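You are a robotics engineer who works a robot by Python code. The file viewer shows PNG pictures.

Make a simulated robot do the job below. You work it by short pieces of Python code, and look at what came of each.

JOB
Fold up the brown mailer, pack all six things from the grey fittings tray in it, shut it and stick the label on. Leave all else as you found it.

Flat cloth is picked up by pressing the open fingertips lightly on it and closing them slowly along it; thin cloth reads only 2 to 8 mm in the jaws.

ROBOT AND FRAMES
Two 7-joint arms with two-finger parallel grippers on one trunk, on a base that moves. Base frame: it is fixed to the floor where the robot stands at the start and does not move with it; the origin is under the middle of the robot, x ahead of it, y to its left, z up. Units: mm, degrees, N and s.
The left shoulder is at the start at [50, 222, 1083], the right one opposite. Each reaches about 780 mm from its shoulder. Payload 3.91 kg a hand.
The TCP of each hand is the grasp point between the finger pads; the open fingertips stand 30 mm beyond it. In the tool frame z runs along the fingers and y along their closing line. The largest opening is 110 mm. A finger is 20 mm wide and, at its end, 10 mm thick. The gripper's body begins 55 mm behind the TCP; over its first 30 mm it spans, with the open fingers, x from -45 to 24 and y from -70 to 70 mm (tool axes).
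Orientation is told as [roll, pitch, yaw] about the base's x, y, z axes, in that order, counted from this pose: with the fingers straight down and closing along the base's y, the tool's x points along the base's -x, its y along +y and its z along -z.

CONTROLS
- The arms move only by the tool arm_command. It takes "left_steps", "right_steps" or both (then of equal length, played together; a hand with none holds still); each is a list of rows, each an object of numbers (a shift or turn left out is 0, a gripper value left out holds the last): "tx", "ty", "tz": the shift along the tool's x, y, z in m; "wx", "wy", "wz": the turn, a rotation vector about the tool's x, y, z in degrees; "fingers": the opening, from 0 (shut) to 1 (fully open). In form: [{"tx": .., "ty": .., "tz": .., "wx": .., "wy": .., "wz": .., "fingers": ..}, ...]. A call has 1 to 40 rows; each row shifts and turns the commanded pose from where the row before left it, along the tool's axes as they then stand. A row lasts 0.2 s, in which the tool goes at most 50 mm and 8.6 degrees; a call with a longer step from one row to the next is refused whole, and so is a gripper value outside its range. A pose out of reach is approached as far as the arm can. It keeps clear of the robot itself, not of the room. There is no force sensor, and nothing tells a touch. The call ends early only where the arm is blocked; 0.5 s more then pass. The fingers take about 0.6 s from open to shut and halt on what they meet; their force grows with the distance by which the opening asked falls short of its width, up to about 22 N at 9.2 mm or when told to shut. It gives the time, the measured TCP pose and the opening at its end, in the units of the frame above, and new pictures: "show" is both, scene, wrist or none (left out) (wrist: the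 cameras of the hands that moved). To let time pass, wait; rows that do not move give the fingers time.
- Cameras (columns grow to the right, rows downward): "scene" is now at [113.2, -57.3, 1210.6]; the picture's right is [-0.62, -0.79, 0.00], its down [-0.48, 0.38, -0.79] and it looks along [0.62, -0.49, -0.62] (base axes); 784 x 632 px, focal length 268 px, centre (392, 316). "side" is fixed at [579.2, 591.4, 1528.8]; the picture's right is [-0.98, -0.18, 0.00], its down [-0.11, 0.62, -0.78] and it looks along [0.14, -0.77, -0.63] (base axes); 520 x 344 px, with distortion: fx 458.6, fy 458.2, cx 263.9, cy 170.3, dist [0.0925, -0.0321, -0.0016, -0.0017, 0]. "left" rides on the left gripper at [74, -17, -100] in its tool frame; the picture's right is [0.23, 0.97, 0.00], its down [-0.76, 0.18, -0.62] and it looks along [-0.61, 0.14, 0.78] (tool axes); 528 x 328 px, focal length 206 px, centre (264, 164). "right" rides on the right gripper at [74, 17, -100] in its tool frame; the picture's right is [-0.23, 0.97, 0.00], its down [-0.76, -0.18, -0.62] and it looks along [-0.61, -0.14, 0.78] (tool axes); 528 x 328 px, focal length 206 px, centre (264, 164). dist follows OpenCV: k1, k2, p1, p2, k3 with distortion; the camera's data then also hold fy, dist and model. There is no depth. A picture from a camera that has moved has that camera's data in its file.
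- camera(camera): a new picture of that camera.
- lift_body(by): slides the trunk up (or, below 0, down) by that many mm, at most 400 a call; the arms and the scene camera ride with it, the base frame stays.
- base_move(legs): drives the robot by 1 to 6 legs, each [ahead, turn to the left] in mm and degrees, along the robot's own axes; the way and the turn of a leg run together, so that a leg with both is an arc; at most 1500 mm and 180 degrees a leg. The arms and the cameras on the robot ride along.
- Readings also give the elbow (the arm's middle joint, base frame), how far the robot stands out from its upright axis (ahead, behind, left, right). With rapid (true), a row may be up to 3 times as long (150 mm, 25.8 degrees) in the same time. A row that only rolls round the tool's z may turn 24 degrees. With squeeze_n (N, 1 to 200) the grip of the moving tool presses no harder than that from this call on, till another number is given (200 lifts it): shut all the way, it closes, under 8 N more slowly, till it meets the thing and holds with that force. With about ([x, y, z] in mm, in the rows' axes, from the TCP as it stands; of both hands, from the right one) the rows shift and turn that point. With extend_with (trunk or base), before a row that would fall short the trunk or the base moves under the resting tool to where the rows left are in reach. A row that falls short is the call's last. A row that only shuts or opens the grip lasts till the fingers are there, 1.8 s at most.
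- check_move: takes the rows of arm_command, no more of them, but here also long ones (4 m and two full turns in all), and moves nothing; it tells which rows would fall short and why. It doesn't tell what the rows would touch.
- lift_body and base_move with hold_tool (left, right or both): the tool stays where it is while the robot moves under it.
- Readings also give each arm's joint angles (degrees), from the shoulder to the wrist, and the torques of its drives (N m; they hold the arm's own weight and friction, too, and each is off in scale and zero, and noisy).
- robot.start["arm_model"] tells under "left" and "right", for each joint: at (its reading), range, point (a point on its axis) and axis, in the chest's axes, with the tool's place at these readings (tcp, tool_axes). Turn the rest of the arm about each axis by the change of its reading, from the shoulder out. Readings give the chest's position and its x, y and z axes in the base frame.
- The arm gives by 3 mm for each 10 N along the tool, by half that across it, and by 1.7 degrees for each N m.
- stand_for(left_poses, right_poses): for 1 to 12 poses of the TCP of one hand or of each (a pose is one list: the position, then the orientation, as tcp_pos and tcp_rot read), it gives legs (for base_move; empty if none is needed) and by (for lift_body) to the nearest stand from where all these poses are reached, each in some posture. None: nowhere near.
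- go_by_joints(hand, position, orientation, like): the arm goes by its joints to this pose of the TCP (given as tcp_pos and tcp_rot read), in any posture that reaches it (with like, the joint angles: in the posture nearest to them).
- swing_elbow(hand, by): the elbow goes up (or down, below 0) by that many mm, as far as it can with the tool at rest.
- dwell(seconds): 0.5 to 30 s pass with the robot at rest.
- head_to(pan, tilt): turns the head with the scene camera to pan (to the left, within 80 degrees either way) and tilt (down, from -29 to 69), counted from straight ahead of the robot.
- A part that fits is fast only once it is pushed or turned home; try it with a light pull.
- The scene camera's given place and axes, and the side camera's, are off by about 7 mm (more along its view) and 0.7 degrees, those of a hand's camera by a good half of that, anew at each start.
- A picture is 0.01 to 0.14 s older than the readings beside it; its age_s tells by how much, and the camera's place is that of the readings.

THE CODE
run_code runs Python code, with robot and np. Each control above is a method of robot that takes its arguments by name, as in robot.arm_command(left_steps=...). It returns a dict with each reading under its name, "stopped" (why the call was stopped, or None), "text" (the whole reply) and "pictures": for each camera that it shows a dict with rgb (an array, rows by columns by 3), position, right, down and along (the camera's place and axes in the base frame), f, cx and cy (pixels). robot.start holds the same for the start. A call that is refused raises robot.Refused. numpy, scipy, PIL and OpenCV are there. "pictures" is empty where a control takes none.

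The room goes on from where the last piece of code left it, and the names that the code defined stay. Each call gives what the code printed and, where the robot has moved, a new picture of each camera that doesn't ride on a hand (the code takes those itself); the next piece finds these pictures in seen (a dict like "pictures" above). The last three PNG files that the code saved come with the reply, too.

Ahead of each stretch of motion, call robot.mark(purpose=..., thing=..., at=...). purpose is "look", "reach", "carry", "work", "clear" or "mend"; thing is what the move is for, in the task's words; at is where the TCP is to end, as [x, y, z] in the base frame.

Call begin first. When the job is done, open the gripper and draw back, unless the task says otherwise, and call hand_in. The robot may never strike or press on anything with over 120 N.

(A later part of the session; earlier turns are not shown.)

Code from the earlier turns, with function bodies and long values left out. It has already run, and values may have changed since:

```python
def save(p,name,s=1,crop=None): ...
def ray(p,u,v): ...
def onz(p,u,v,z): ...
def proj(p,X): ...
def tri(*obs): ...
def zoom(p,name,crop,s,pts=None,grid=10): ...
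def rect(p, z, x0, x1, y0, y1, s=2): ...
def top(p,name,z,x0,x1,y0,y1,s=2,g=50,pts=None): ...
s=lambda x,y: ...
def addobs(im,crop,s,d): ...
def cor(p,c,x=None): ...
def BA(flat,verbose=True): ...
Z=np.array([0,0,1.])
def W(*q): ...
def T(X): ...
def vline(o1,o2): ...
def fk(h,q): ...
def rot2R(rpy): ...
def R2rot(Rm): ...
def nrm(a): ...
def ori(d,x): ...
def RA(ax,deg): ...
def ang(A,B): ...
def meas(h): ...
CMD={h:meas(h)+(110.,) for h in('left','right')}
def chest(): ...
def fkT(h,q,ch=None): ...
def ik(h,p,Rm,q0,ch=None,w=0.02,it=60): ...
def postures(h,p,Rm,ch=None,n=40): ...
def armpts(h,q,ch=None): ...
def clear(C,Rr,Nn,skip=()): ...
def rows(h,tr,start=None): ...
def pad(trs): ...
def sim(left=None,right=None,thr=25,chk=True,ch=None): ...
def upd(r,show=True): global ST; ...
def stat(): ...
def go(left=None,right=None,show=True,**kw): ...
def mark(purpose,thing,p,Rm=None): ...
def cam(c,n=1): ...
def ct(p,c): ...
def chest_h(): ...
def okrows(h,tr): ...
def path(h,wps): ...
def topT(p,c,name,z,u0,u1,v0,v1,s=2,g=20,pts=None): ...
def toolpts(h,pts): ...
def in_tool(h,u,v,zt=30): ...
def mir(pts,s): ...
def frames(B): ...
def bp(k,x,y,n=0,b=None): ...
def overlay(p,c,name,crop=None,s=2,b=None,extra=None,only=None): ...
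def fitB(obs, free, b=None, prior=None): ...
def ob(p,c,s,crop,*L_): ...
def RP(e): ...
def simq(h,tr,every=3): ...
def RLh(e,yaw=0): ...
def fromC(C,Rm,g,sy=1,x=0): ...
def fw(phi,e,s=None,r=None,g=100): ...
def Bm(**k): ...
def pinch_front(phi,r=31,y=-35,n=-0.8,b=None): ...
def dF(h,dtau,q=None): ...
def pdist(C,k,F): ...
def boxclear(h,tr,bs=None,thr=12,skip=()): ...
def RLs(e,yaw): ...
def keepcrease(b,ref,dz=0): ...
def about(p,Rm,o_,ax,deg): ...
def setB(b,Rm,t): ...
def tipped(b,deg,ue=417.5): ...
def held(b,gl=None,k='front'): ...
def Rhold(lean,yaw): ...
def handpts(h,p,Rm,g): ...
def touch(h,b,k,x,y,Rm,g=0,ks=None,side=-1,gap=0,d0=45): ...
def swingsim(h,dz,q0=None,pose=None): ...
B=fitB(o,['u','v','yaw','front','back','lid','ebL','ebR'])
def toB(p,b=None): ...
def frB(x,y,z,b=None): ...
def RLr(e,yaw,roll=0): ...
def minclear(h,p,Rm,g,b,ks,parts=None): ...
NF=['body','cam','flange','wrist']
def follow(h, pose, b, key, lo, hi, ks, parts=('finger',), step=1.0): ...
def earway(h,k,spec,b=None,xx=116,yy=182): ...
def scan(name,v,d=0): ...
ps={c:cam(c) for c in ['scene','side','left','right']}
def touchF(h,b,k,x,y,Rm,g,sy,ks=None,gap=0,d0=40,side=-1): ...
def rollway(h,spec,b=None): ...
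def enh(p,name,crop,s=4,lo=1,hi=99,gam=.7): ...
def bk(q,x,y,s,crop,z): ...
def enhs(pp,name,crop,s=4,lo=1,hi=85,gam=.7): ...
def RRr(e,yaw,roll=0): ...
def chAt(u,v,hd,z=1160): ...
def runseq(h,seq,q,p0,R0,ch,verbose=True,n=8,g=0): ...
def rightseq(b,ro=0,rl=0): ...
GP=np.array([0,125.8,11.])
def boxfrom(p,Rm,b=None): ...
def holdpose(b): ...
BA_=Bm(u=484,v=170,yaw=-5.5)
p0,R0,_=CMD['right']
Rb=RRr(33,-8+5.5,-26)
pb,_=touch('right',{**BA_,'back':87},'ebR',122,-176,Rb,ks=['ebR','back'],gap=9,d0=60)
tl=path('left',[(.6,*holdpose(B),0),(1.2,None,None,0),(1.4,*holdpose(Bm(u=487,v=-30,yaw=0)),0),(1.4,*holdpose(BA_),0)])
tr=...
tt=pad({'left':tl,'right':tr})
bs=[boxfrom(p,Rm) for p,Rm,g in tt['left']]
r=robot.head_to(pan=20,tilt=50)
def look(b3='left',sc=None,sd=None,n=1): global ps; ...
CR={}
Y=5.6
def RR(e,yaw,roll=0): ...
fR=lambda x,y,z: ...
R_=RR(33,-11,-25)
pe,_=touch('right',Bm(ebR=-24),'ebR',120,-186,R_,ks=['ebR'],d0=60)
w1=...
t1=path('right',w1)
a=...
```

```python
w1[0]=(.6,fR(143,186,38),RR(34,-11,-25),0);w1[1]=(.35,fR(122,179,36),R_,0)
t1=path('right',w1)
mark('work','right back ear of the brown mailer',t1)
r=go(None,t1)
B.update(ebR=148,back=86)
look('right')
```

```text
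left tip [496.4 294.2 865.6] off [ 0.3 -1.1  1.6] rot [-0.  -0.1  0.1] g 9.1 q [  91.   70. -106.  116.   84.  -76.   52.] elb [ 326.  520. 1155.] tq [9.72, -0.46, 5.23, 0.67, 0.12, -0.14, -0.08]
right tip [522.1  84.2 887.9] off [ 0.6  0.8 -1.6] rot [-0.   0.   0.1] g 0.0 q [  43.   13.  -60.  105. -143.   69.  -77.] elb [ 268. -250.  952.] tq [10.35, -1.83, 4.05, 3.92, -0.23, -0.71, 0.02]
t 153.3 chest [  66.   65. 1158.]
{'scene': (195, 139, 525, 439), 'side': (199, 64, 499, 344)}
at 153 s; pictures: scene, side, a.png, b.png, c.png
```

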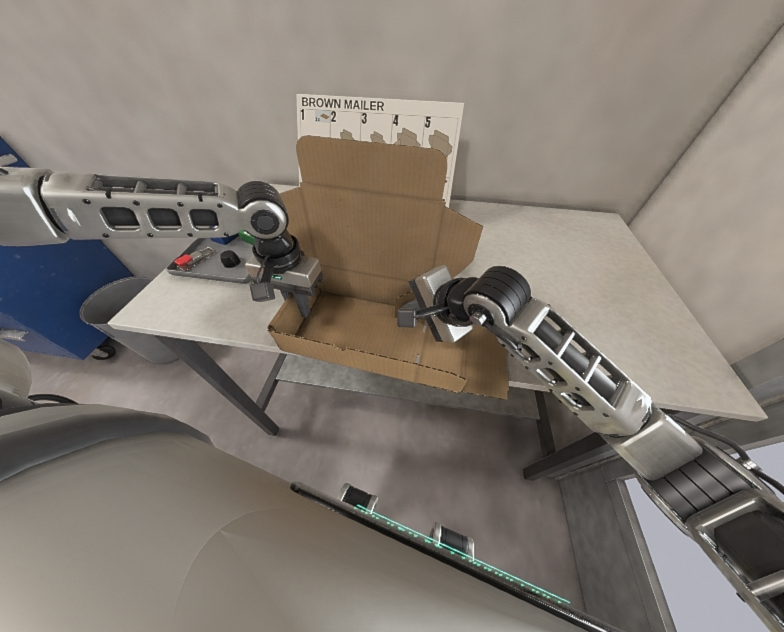

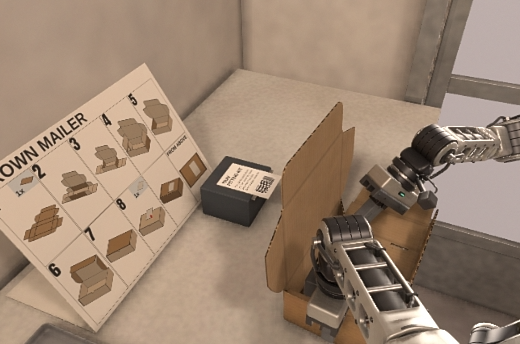

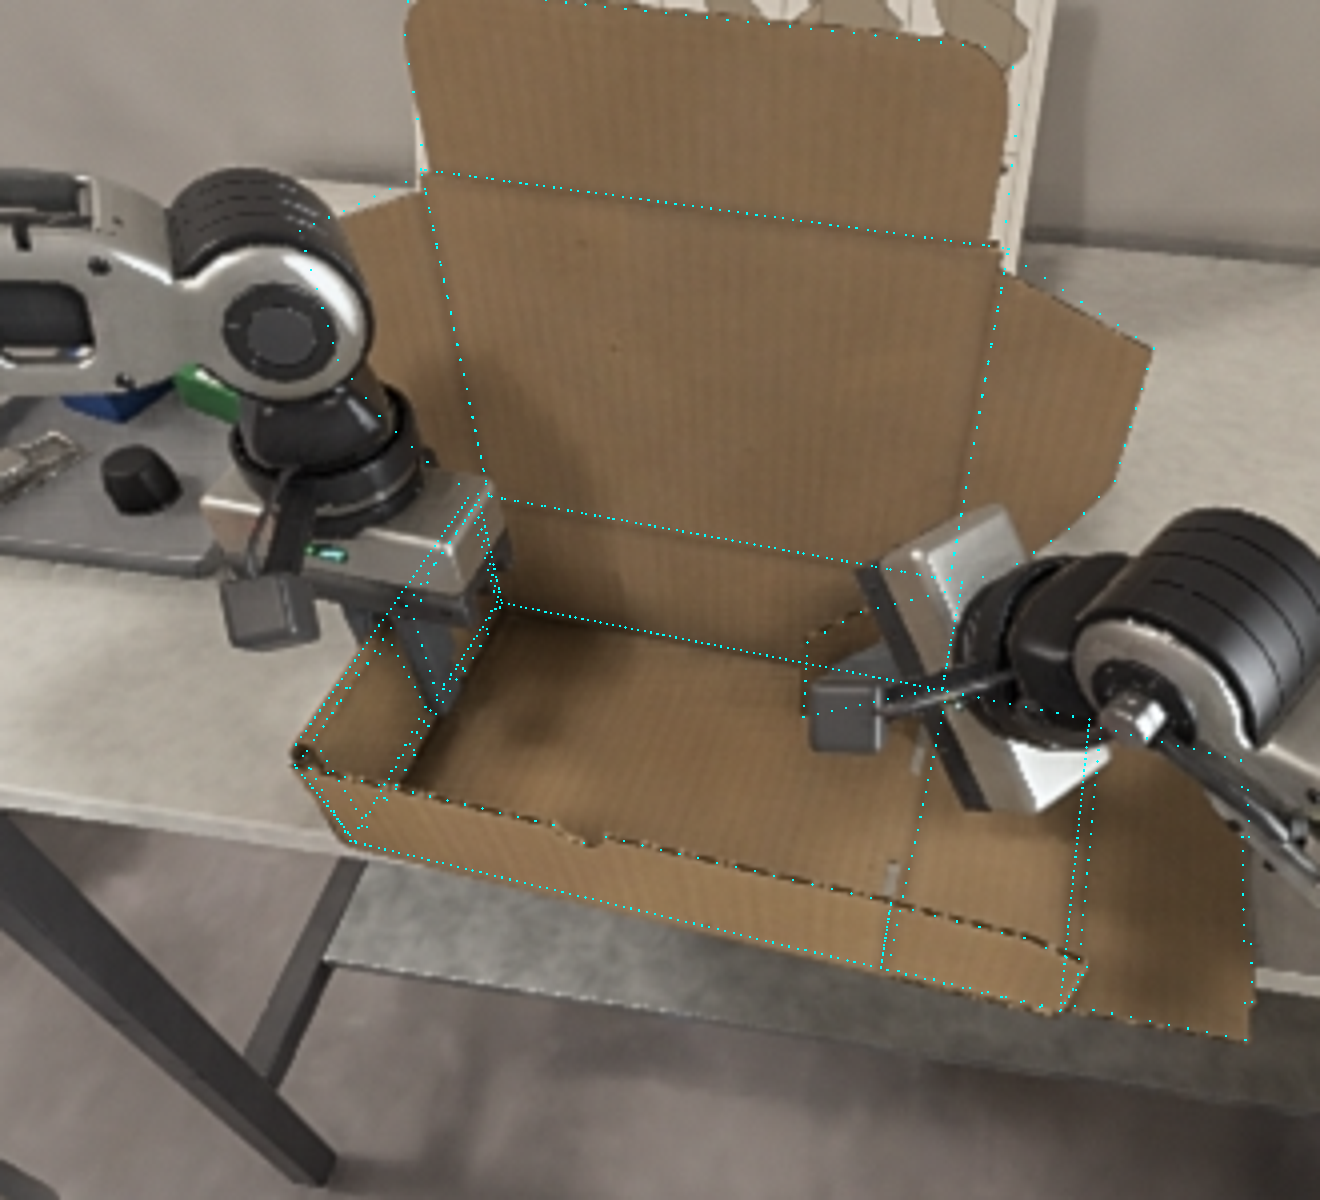

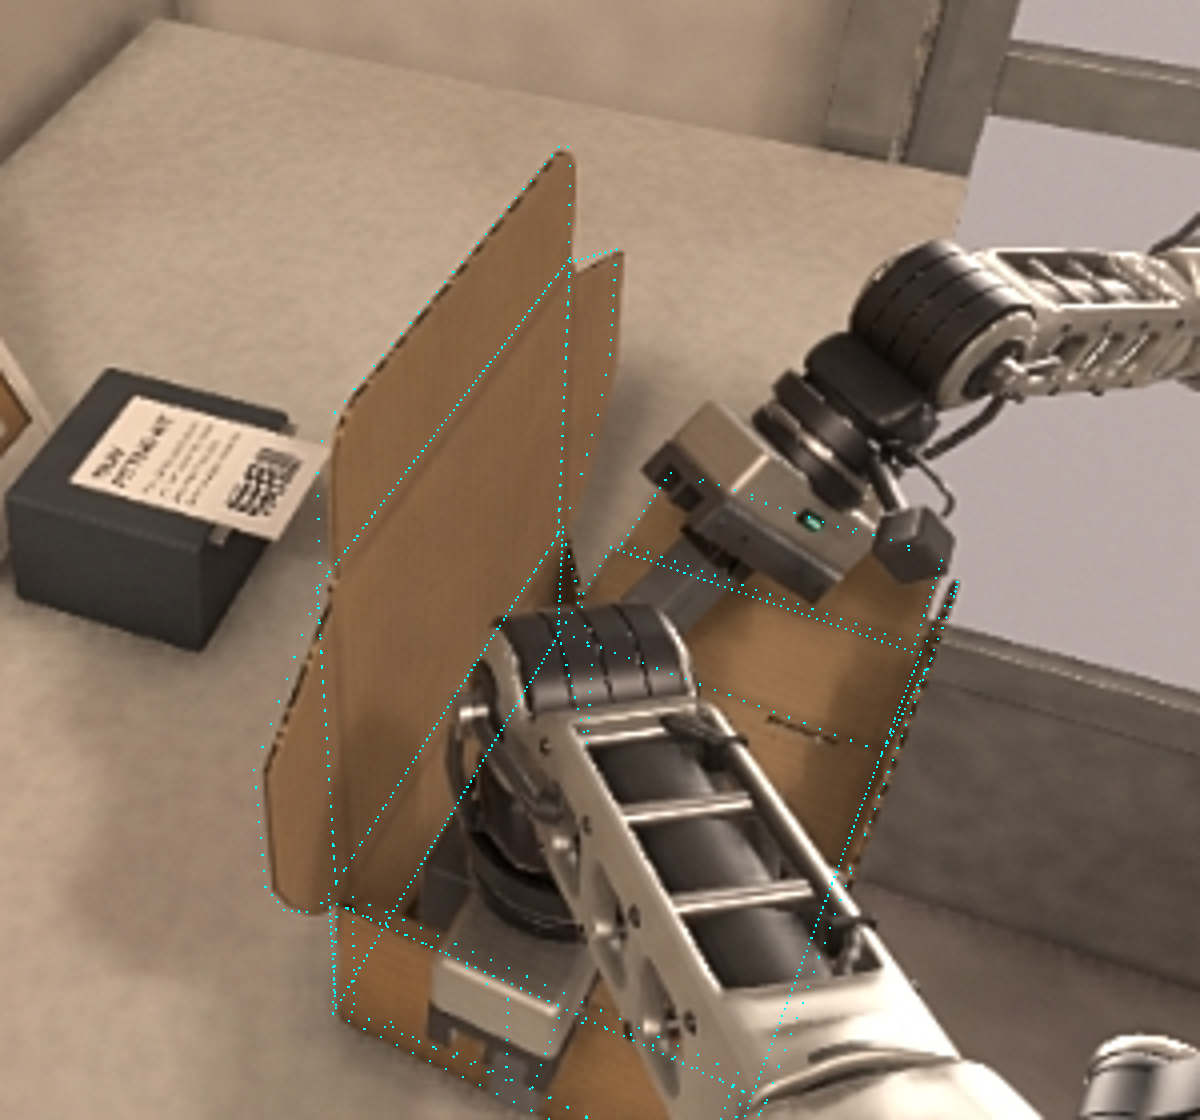

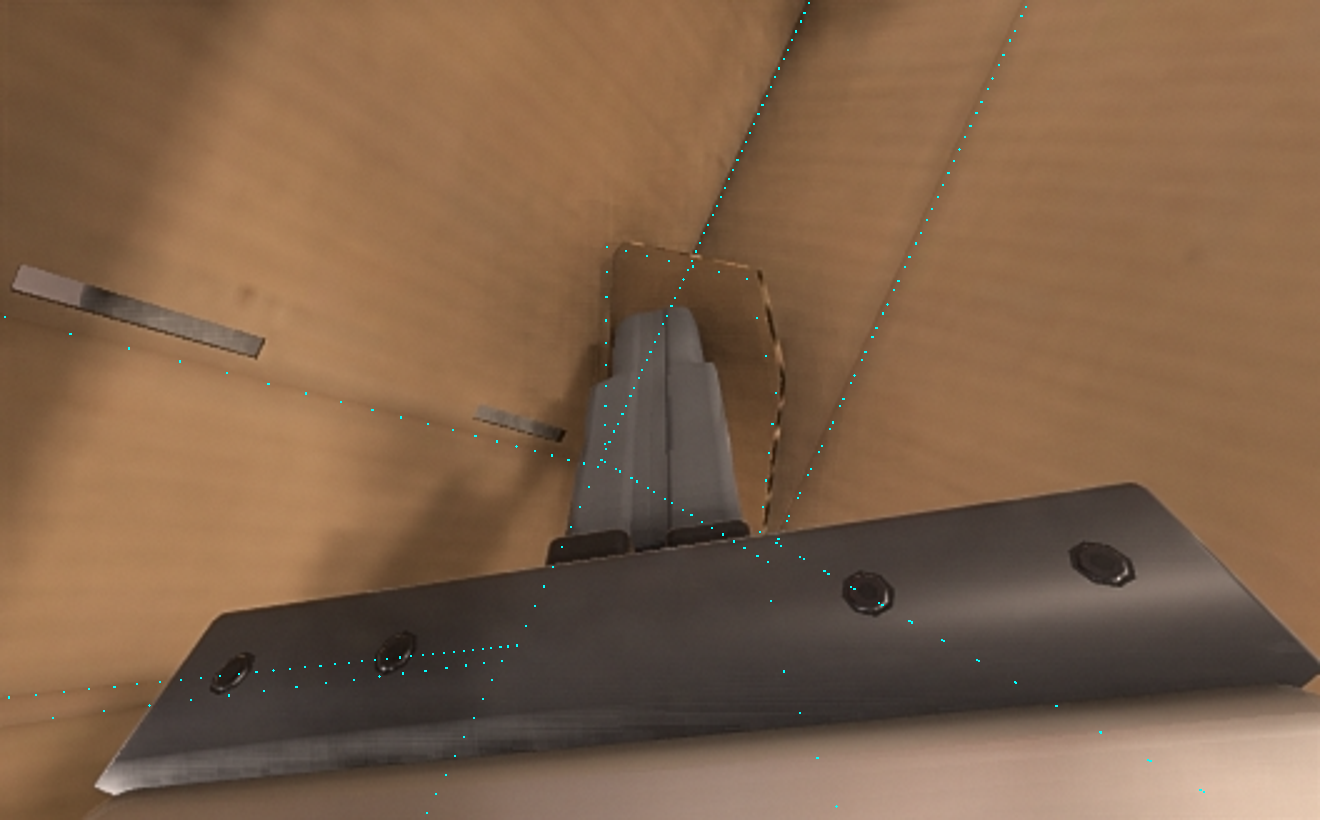

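```python
B.update(back=87,u=483.3,v=169.3)
w2=[(.7,fR(2,148,42),RR(44,20),0),(.6,fR(-60,221,42),RR(41,9),0),(.4,fR(-105,220,39),RR(40,3),0),(.4,fR(-111,196,36),RR(40,0),0)]
w2+=earway('right','efR',[(.4,5,RR(40,-1),{})],xx=119,yy=190)+earway('right','efR',[(.55,45,RR(41,-3),{}),(.55,90,RR(43,-5),{}),(.45,122,RR(45,-10),{}),(.5,147,RR(47,-14),{})],xx=119,yy=184)
w2.append((1.3,w2[-1][1],w2[-1][2],0))
n2=len(path('right',w2))
Rlow=RRr(29,24)
pc=bp('inR',-75,-278);print('corner',pc.round(0))
w3=[(.6,fR(-30,148,50),RR(44,-5),0),(.5,fR(-55,218,52),RR(38,5),0),(.5,np.array([366,pc[1]+14,880.]),RRr(32,19),0),(.5,np.array([366,pc[1]+14,827.]),RRr(29,24),0),(.5,np.array([395,pc[1]+28,816.]),Rlow,0)]
t2=path('right',w2+w3)
a=0
for i,ps_ in enumerate(t2):
    b=Bm(ebR=78)
    if 9<i<=n2:a=follow('right',ps_,b,'efR',0,min(a+30,170),['efR']);b['efR']=a
    if i>n2:b['efR']=78
    if i>2 and not(n2-7<i<n2):print(i,b['efR'],toB(ps_[0]).round(0),minclear('right',*ps_,b,['efR'],['finger']),minclear('right',*ps_,b,['efR','front'],NF),minclear('right',*ps_,b,['outR','inR','ebR','dR','base']))
sim(None,t2);simq('right',t2,4)
```

```text
5 [ -94. -191.   36.] (12, 'efR')
45 [ -53. -175.   41.] (10, 'efR')
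90 [ -28. -133.   43.] (6, 'efR')
122 [ -32. -101.   43.] (8, 'efR')
147 [-46. -81.  41.] (9, 'efR')
corner [ 382. -100.  853.]
3 0.0 [  -5. -159.   42.] (60.6, 'efR', np.str_('finger')) (53.5, 'efR', np.str_('body')) (14.1, 'ebR', np.str_('finger'))
4 0.0 [ -25. -189.   42.] (47.9, 'efR', np.str_('finger')) (69.3, 'efR', np.str_('body')) (36.7, 'outR', np.str_('finger'))
5 0.0 [ -46. -215.   42.] (32.9, 'efR', np.str_('finger')) (84.4, 'efR', np.str_('body')) (36.6, 'inR', np.str_('finger'))
6 0.0 [ -70. -222.   42.] (17.8, 'efR', np.str_('finger')) (89.0, 'efR', np.str_('body')) (36.3, 'inR', np.str_('finger'))
7 0.0 [ -96. -222.   40.] (14.4, 'efR', np.str_('finger')) (90.5, 'efR', np.str_('body')) (37.1, 'inR', np.str_('finger'))
8 0.0 [-106. -217.   38.] (14.0, 'efR', np.str_('finger')) (86.3, 'efR', np.str_('body')) (39.7, 'inR', np.str_('finger'))
9 0.0 [-110. -203.   37.] (9.9, 'efR', np.str_('finger')) (74.2, 'efR', np.str_('body')) (38.1, 'outR', np.str_('finger'))
10 0.0 [-110. -195.   36.] (9.7, 'efR', np.str_('finger')) (68.2, 'efR', np.str_('body')) (37.1, 'outR', np.str_('finger'))
11 0.0 [-102. -193.   36.] (1.3, 'efR', np.str_('finger')) (65.5, 'efR', np.str_('body')) (33.2, 'outR', np.str_('finger'))
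12 8.0 [ -91. -190.   36.] (-0.1, 'efR', np.str_('finger')) (62.8, 'efR', np.str_('body')) (30.5, 'outR', np.str_('finger'))
13 22.0 [ -76. -185.   38.] (-0.4, 'efR', np.str_('finger')) (62.1, 'efR', np.str_('body')) (31.9, 'outR', np.str_('finger'))
14 38.0 [ -60. -179.   40.] (-0.3, 'efR', np.str_('finger')) (65.3, 'efR', np.str_('body')) (34.2, 'outR', np.str_('finger'))
15 52.0 [ -47. -170.   41.] (-0.3, 'efR', np.str_('finger')) (68.2, 'efR', np.str_('body')) (35.7, 'outR', np.str_('finger'))
16 69.0 [ -35. -155.   43.] (-0.8, 'efR', np.str_('finger')) (70.7, 'efR', np.str_('body')) (34.6, 'ebR', np.str_('finger'))
17 85.0 [ -28. -138.   43.] (-1.1, 'efR', np.str_('finger')) (69.9, 'efR', np.str_('body')) (24.9, 'ebR', np.str_('finger'))
18 99.0 [ -29. -123.   43.] (-0.8, 'efR', np.str_('finger')) (67.9, 'efR', np.str_('body')) (24.7, 'ebR', np.str_('finger'))
19 115.0 [ -31. -109.   43.] (-0.1, 'efR', np.str_('finger')) (65.9, 'efR', np.str_('body')) (24.3, 'ebR', np.str_('finger'))
20 126.0 [-33. -97.  43.] (-0.8, 'efR', np.str_('finger')) (62.7, 'efR', np.str_('body')) (27.2, 'ebR', np.str_('finger'))
21 139.0 [-40. -87.  42.] (-0.4, 'efR', np.str_('finger')) (57.8, 'efR', np.str_('body')) (26.1, 'ebR', np.str_('body'))
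22 147.0 [-45. -81.  41.] (-0.2, 'efR', np.str_('finger')) (53.4, 'efR', np.str_('body')) (21.3, 'ebR', np.str_('body'))
23 147.0 [-46. -81.  41.] (-0.4, 'efR', np.str_('finger')) (53.3, 'efR', np.str_('body')) (21.3, 'ebR', np.str_('body'))
30 131.0 [-41. -98.  44.] (-0.3, 'efR', np.str_('finger')) (62.9, 'efR', np.str_('body')) (34.3, 'ebR', np.str_('finger'))
31 78 [ -34. -125.   48.] (-5.8, 'efR', np.str_('finger')) (59.3, 'efR', np.str_('body')) (29.6, 'ebR', np.str_('finger'))
32 78 [ -30. -152.   50.] (5.4, 'efR', np.str_('finger')) (80.3, 'efR', np.str_('body')) (29.5, 'ebR', np.str_('finger'))
33 78 [ -37. -181.   51.] (35.2, 'efR', np.str_('finger')) (103.0, 'efR', np.str_('body')) (45.9, 'outR', np.str_('finger'))
34 78 [ -50. -209.   52.] (66.4, 'efR', np.str_('finger')) (127.4, 'efR', np.str_('body')) (46.2, 'inR', np.str_('finger'))
35 78 [ -65. -233.   50.] (93.7, 'efR', np.str_('finger')) (150.3, 'efR', np.str_('body')) (43.7, 'inR', np.str_('finger'))
36 78 [ -84. -256.   39.] (120.9, 'efR', np.str_('finger')) (173.2, 'efR', np.str_('body')) (33.2, 'inR', np.str_('finger'))
37 78 [ -92. -266.   26.] (132.2, 'efR', np.str_('finger')) (182.1, 'efR', np.str_('body')) (22.4, 'inR', np.str_('finger'))
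38 78 [ -92. -266.    3.] (132.7, 'efR', np.str_('finger')) (178.5, 'efR', np.str_('body')) (7.6, 'inR', np.str_('finger'))
39 78 [ -92. -266.  -20.] (133.9, 'efR', np.str_('finger')) (177.1, 'efR', np.str_('body')) (10.4, 'inR', np.str_('finger'))
40 78 [ -89. -264.  -30.] (133.0, 'efR', np.str_('finger')) (174.6, 'efR', np.str_('body')) (11.2, 'inR', np.str_('finger'))
41 78 [ -75. -255.  -35.] (123.3, 'efR', np.str_('finger')) (163.3, 'efR', np.str_('body')) (3.5, 'inR', np.str_('finger'))
42 78 [ -64. -249.  -37.] (116.2, 'efR', np.str_('finger')) (155.1, 'efR', np.str_('body')) (0.9, 'inR', np.str_('finger'))
n 43 near {('right', 'table', 'finger'): (np.float64(13.4), 42), ('right', 'table', 'body'): (np.float64(16.7), 42)} hands (np.float64(140.1), 'body', 'body', 23)
right q [  12.   54.  -46.  114.  -85.   35. -150.] elbow [  78. -400.  979.] max step 36 6.0
every row is in reach
0 [514.  73. 891.] [  43.   16.  -59.  107. -138.   68.  -81.] elb [ 261. -269.  954.] 0.0
4 [440. -16. 895.] [  39.   41.  -53.  119. -106.   60. -113.] elb [ 189. -372.  982.] 0.0
8 [356. -37. 891.] [  30.   53.  -51.  128.  -93.   57. -130.] elb [ 132. -408. 1001.] 0.0
12 [375. -11. 889.] [  35.   45.  -53.  122.  -94.   61. -131.] elb [ 166. -386.  984.] 0.0
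16 [434.  19. 896.] [  44.   33.  -56.  108.  -93.   68. -132.] elb [ 229. -343.  981.] 0.0
20 [441.  76. 896.] [  50.   21.  -61.  100.  -96.   72. -132.] elb [ 275. -294.  985.] 0.0
24 [430.  93. 894.] [  52.   18.  -63.  100.  -97.   73. -132.] elb [ 285. -281.  986.] 0.0
28 [430.  93. 894.] [  52.   18.  -63.  100.  -97.   73. -132.] elb [ 285. -281.  986.] 0.0
32 [439.  21. 903.] [  47.   31.  -57.  107.  -94.   70. -131.] elb [ 240. -339.  987.] 0.0
36 [375. -78. 892.] [  21.   61.  -43.  126.  -84.   48. -139.] elb [  92. -425. 1018.] 0.0
40 [369. -85. 823.] [   7.   60.  -44.  119.  -81.   33. -153.] elb [  57. -415. 1000.] 0.0
42 [395. -72. 816.] [  12.   54.  -46.  114.  -85.   35. -150.] elb [  78. -400.  979.] 0.0
at 153 s; pictures: scene, side
```

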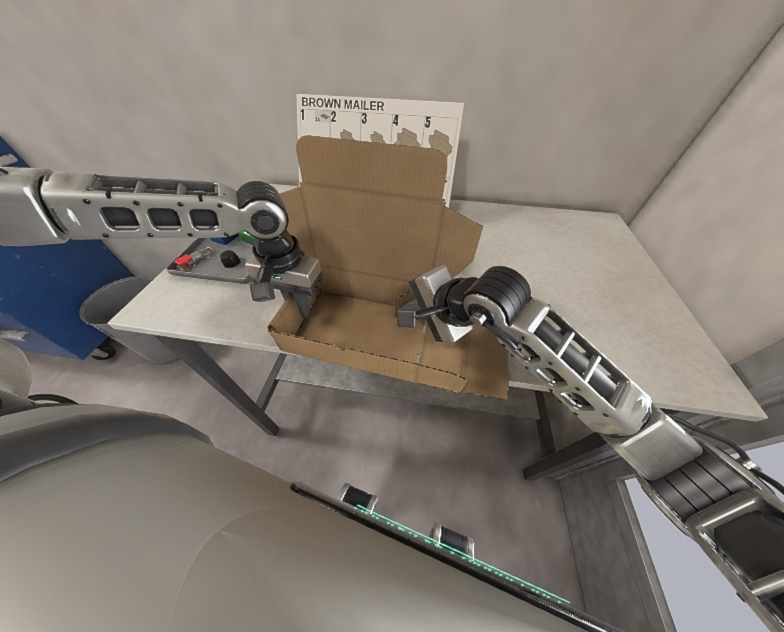

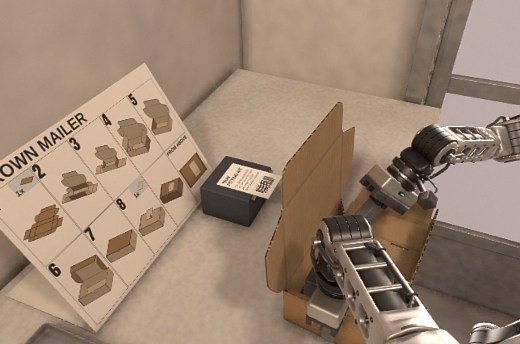

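```python
t2=path('right',w2)
mark('work','right front ear of the brown mailer',t2)
r=go(None,t2)
B.update(ebR=78,efR=147)
look('right')
```

```text
left tip [496.3 294.3 865.5] off [ 0.3 -0.9  1.5] rot [-0.1 -0.3 -0.1] g 9.1 q [  91.   70. -106.  116.   84.  -76.   52.] elb [ 329.  517. 1155.] tq [10.02, -0.7, 5.18, 1.03, 0.13, 0.06, 0.1]
right tip [430.6  92.6 892.8] off [ 0.5 -0.3 -1.6] rot [-0.2 -0.1 -0.4] g 0.0 q [  52.   18.  -64.  100.  -97.   73. -132.] elb [ 288. -280.  987.] tq [10.46, -1.59, 4.2, 3.47, 0.52, -0.54, 0.03]
t 159.4 chest [  66.   65. 1158.]
{'scene': (195, 139, 525, 439), 'side': (199, 64, 499, 344)}
at 159 s; pictures: scene, side, a.png, b.png, c.png
```

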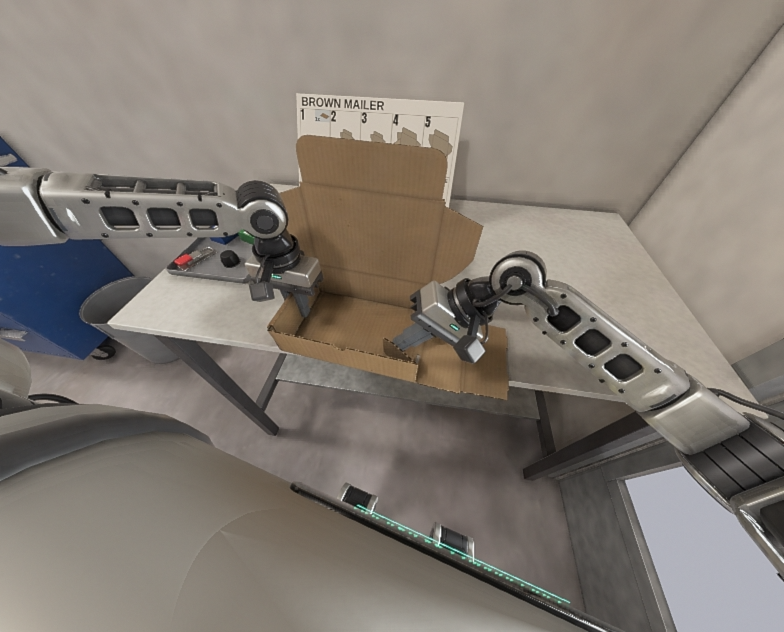

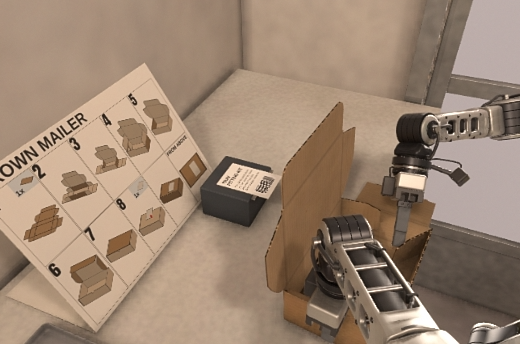

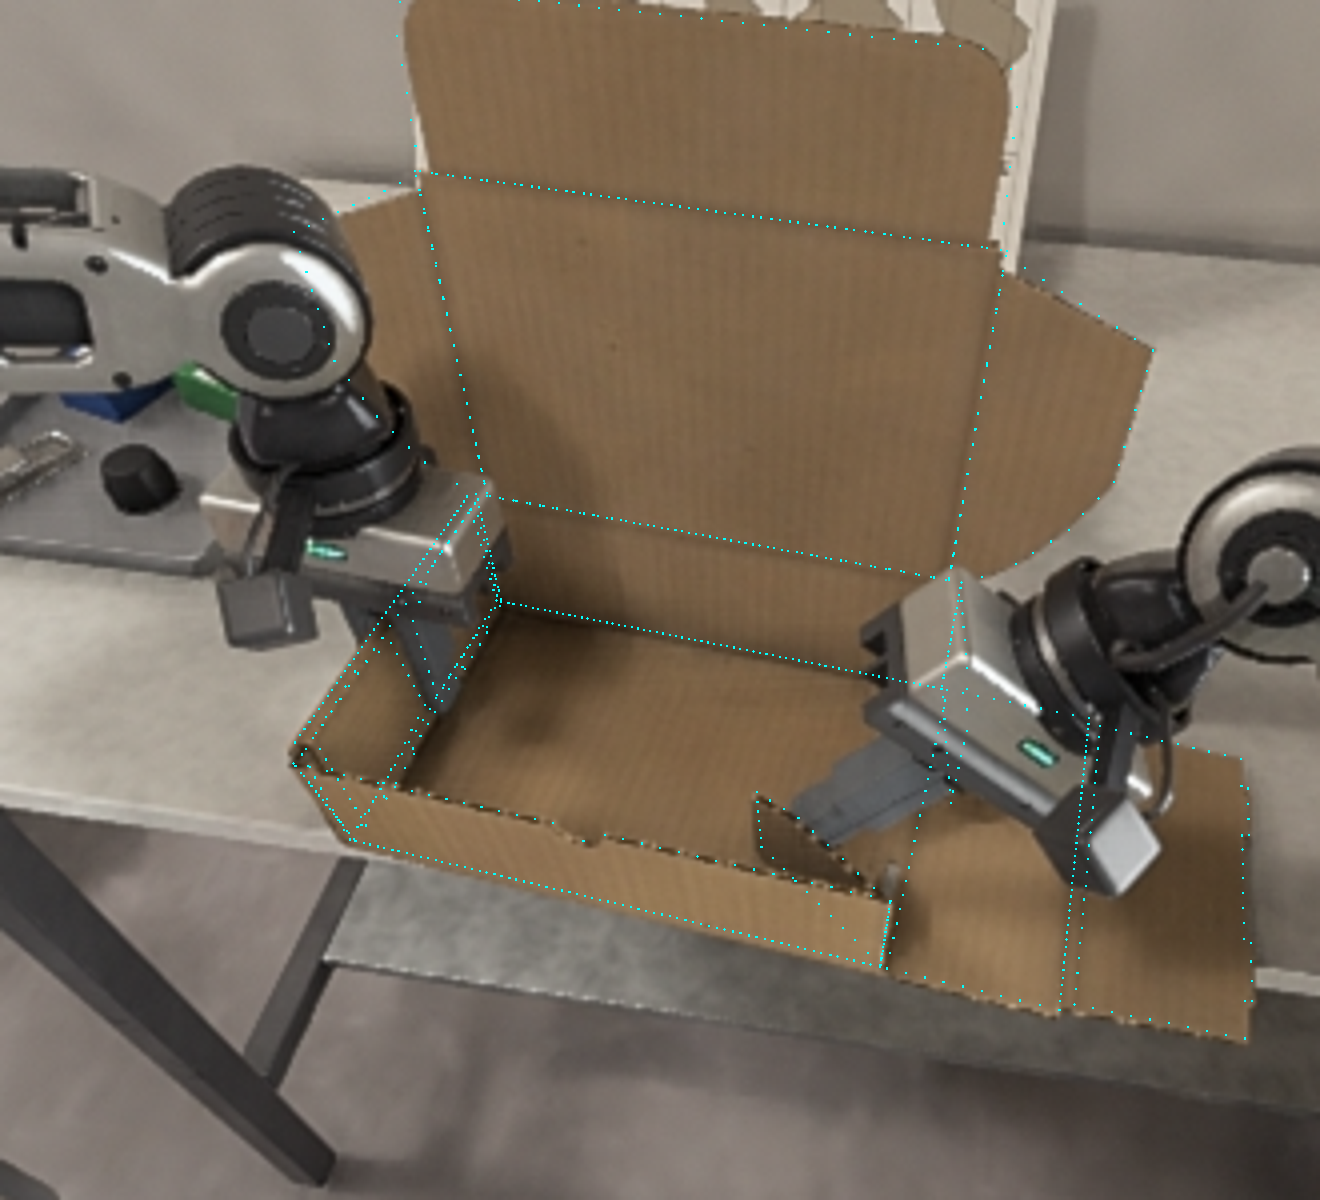

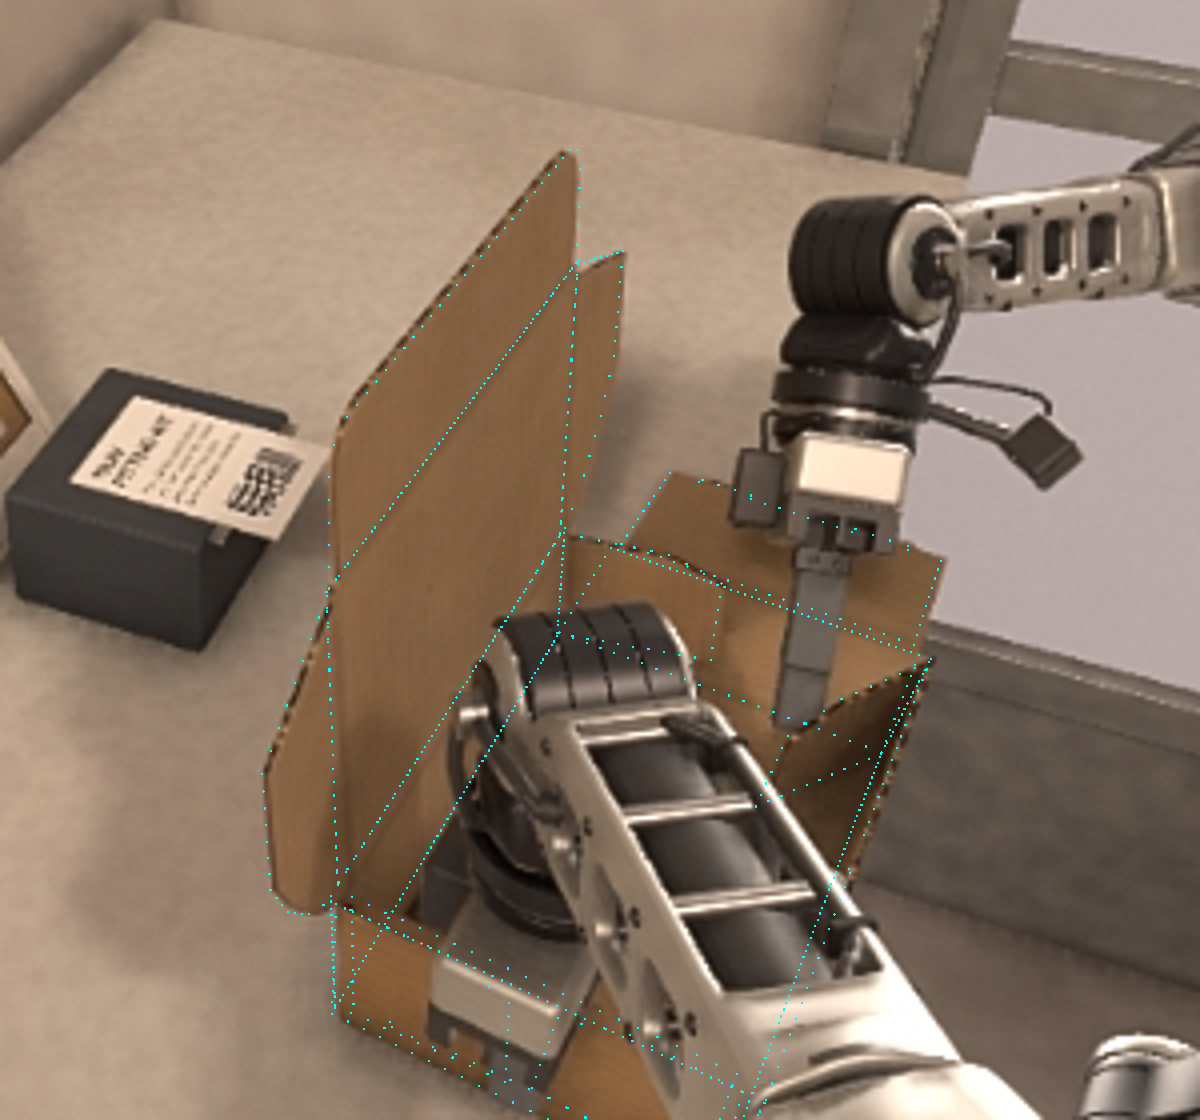

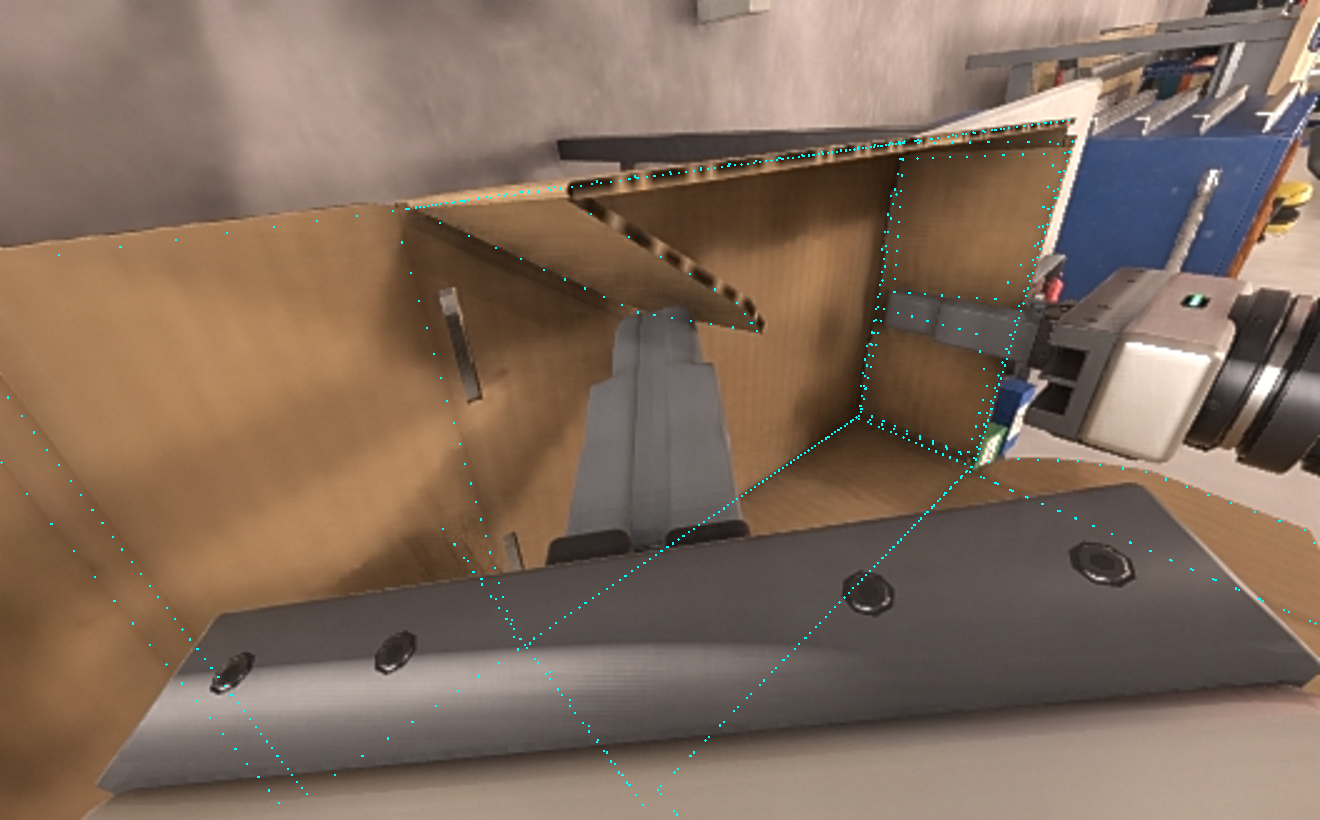

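```python
B.update(ebR=79,efR=78)
w3=[(.6,fR(-30,148,50),RR(44,-5),0),(.5,fR(-55,218,52),RR(38,5),0),(.5,np.array([363,pc[1]+14,880.]),RRr(32,19),0),(.5,np.array([363,pc[1]+14,826.]),RRr(29,24),0),(.5,np.array([394,pc[1]+28,816.]),Rlow,0)]
t3=path('right',w3)
sv=CMD['right'];CMD['right']=t3[-1];wu=[]
for dur,th,x,Rm in[(.8,14,-61,RRr(30,22)),(.7,35,-38,RRr(36,14)),(.7,62,-15,RRr(50,6))]:
    p,inf=touch('right',Bm(outR=th),'inR',x,-258,Rm,ks=['inR'],d0=50);wu.append((dur,p,Rm,0));print(th,toB(p).round(0),inf)
tu=path('right',wu);CMD['right']=sv
sim(None,t3+tu,chk=False)
mark('reach','right side wall of the brown mailer',t3);r=go(None,t3,show=False)
if not r['stopped']:
    mark('work','right side wall of the brown mailer',tu);r=go(None,tu)
B.update(outR=52,topR=11,inR=11,efR=84,ebR=85)
look('right')
```

```text
14 [ -61. -260.    8.] (22, 'inR')
35 [ -38. -244.   61.] (16, 'inR')
62 [ -15. -199.  109.] (10, 'inR')
n 24 near {('right', 'table', 'finger'): (np.float64(12.7), 15), ('right', 'table', 'body'): (np.float64(17.6), 12)} hands (np.float64(156.6), 'body', 'finger', 0)
right q [  56.   36.  -53.  111.  -90.   78. -121.] elbow [ 249. -365. 1029.] max step 35 5.6
left tip [496.3 294.1 865.7] off [ 0.2 -1.2  1.7] rot [-0.4  0.   0.4] g 9.2 q [  91.   70. -106.  115.   84.  -76.   52.] elb [ 329.  517. 1155.] tq [9.93, -1.02, 5.13, 0.97, 0.22, -0.14, -0.27]
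right tip [449.7 -26.1 963.9] off [0.8 1.3 1.5] rot [-0.2 -0.1 -0.1] g 0.0 q [  56.   36.  -54.  111.  -90.   78. -121.] elb [ 251. -363. 1032.] tq [10.83, 0.58, 5.03, 1.92, 0.38, -0.84, 0.01]
t 165.1 chest [  66.   65. 1158.]
{'scene': (195, 139, 525, 439), 'side': (199, 64, 499, 344)}
at 165 s; pictures: scene, side, a.png, b.png, c.png
```

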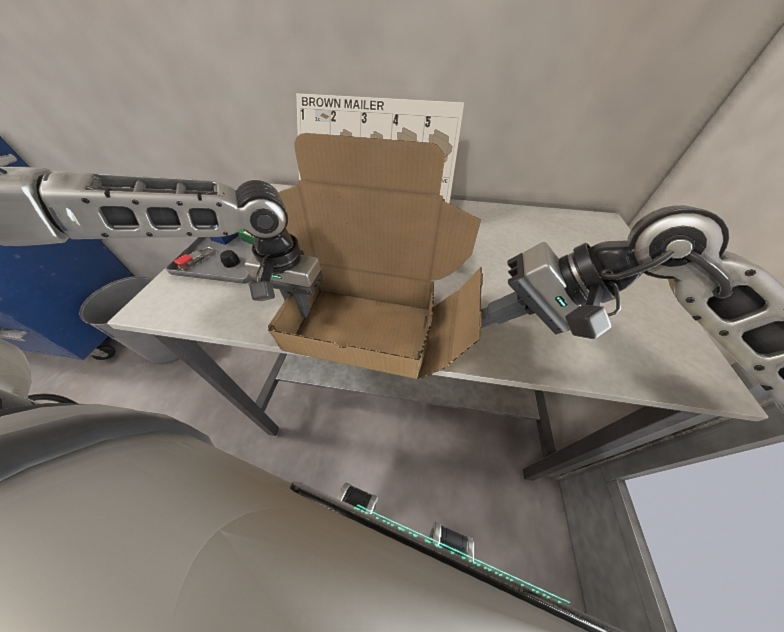

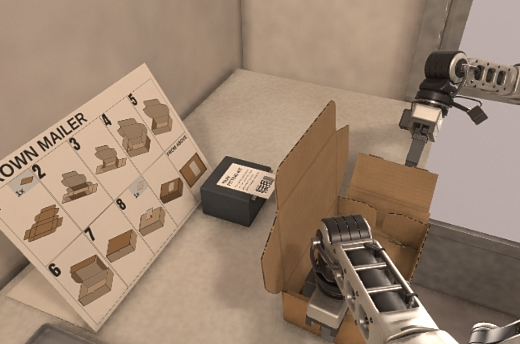

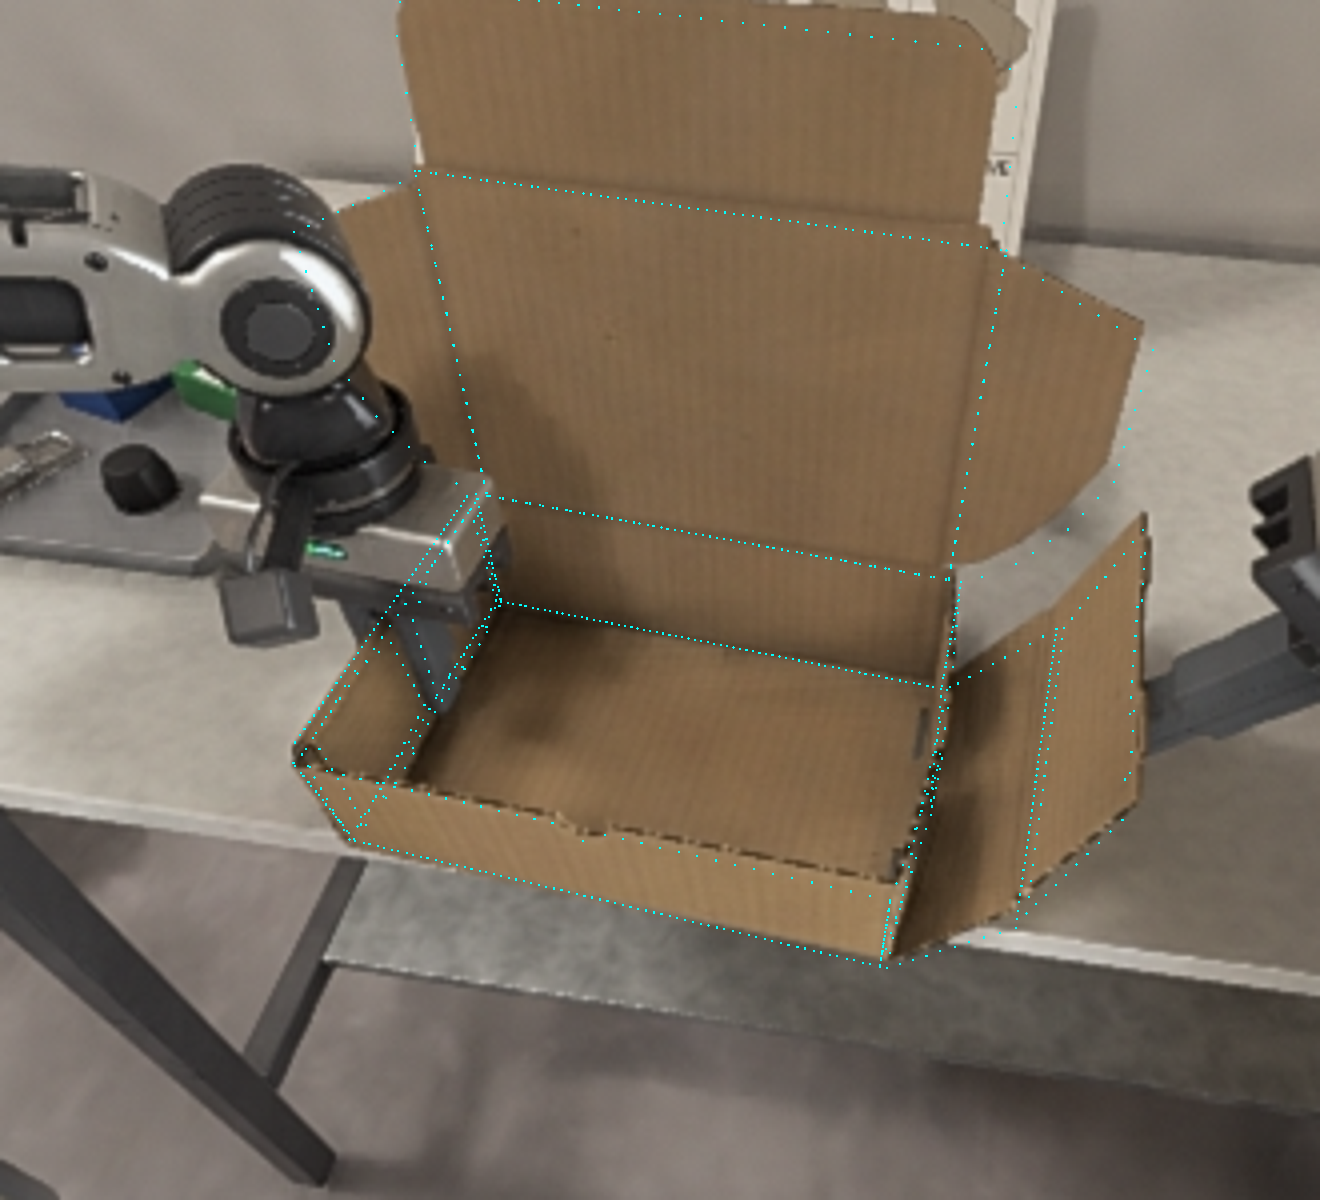

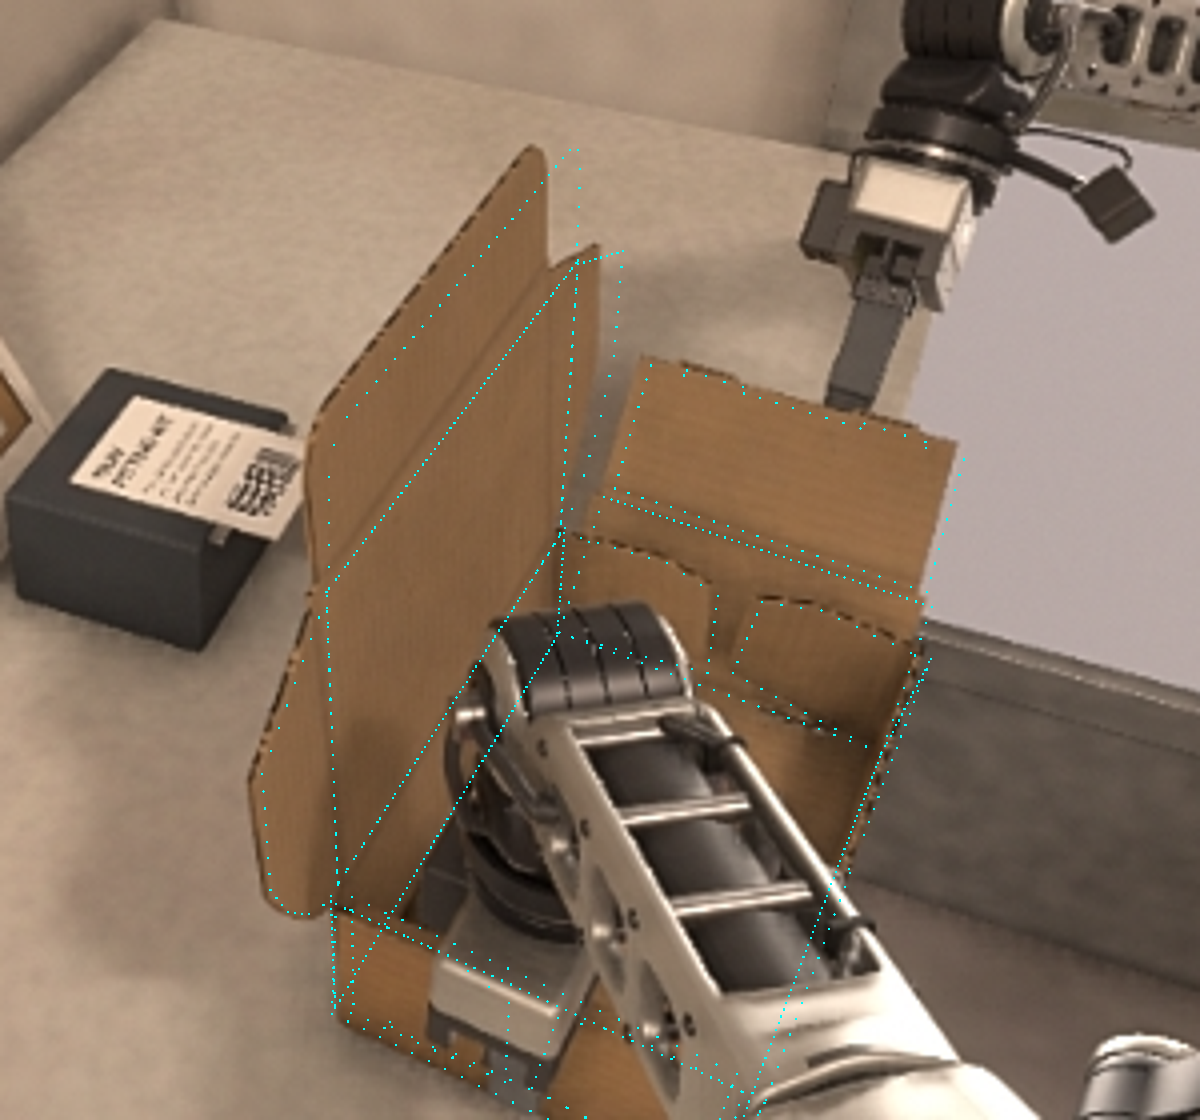

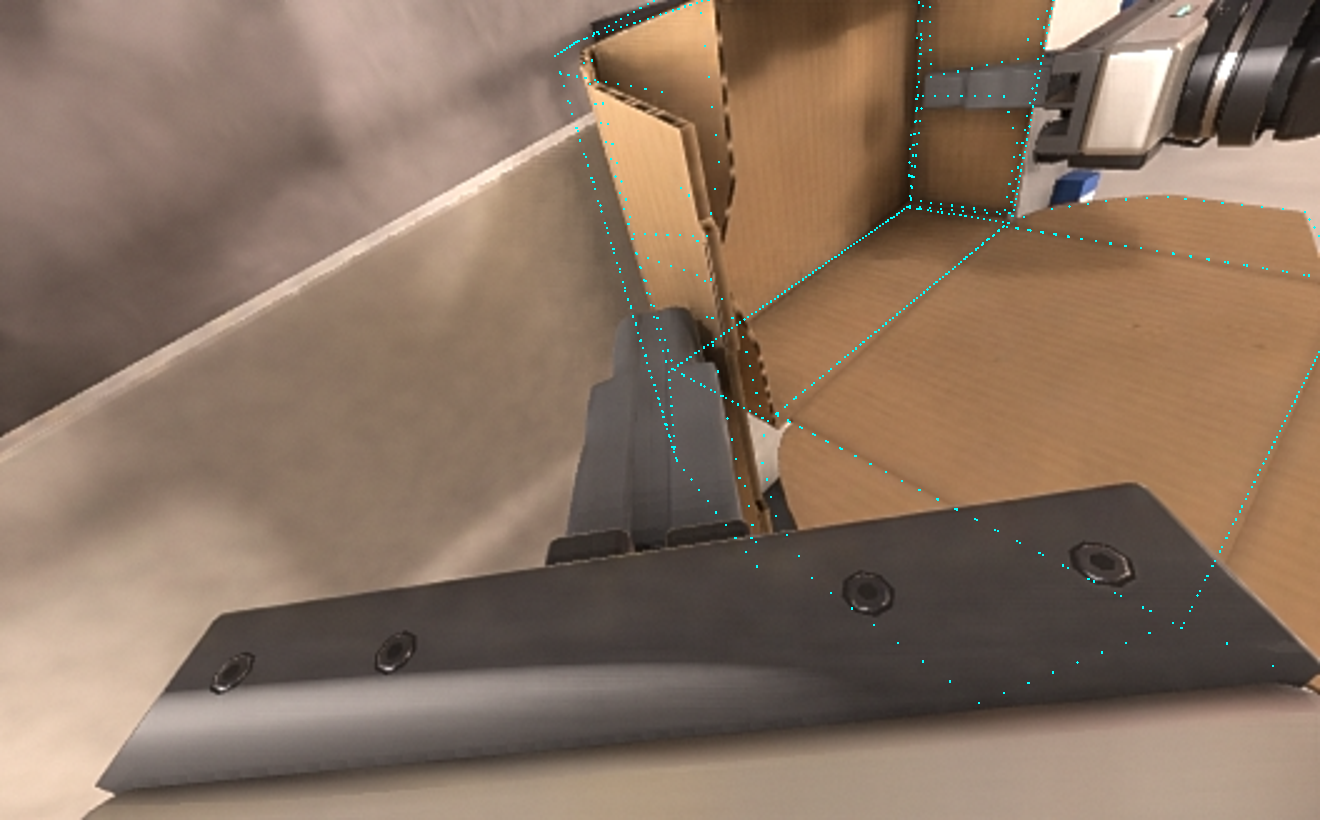

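```python
B.update(back=85.5,yaw=-5.2,u=484)
Y=5.2
spec=[(.7,76,10,10,-8,256,RR(60,0),0),(.8,90,22,18,-3,255,RR(70,0),18),(.6,90,34,26,0,255,RR(75,0),52)]
wr,bs=rollway('right',spec)
tr=path('right',wr);sim(None,tr,chk=False)
mark('work','right side wall of the brown mailer',tr)
r=go(None,tr)
B.update(bs[-1]);B.update(efR=90,ebR=90)
look('right')
```

```text
76 10 10 inner tip [  -8. -151.  121.] outer tip [  -8. -151.  121.] (39.8, 'topR', np.str_('finger')) (62.2, 'dR', np.str_('body'))
90 22 18 inner tip [  -3. -104.  115.] outer tip [  -3. -121.  109.] (25.1, 'topR', np.str_('finger')) (54.9, 'dR', np.str_('body'))
90 34 26 inner tip [  0. -91. 103.] outer tip [  -0. -141.   90.] (19.0, 'topR', np.str_('finger')) (51.1, 'dR', np.str_('body'))
n 11 near {} hands (np.float64(139.0), 'body', 'finger', 10)
right q [  74.   10.  -70.   94. -101.   93. -106.] elbow [ 346. -251. 1081.] max step 18 3.3
left tip [496.5 294.5 865.5] off [ 0.5 -0.7  1.5] rot [-0.  -0.3  0.4] g 9.1 q [  91.   70. -106.  116.   84.  -76.   52.] elb [ 329.  519. 1155.] tq [9.28, -0.6, 5.02, 1.54, 0.28, -0.01, -0.28]
right tip [475.8  54.1 951.8] off [2.3 0.4 2.1] rot [-0.1 -0.3  0.1] g 52.1 q [  74.   10.  -70.   94. -101.   93. -106.] elb [ 349. -252. 1085.] tq [11.44, -0.94, 4.02, 0.96, -0.25, -0.05, 0.05]
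t 167.8 chest [  66.   65. 1158.]
{'scene': (195, 139, 525, 439), 'side': (199, 64, 499, 344)}
at 168 s; pictures: scene, side, a.png, b.png, c.png
```

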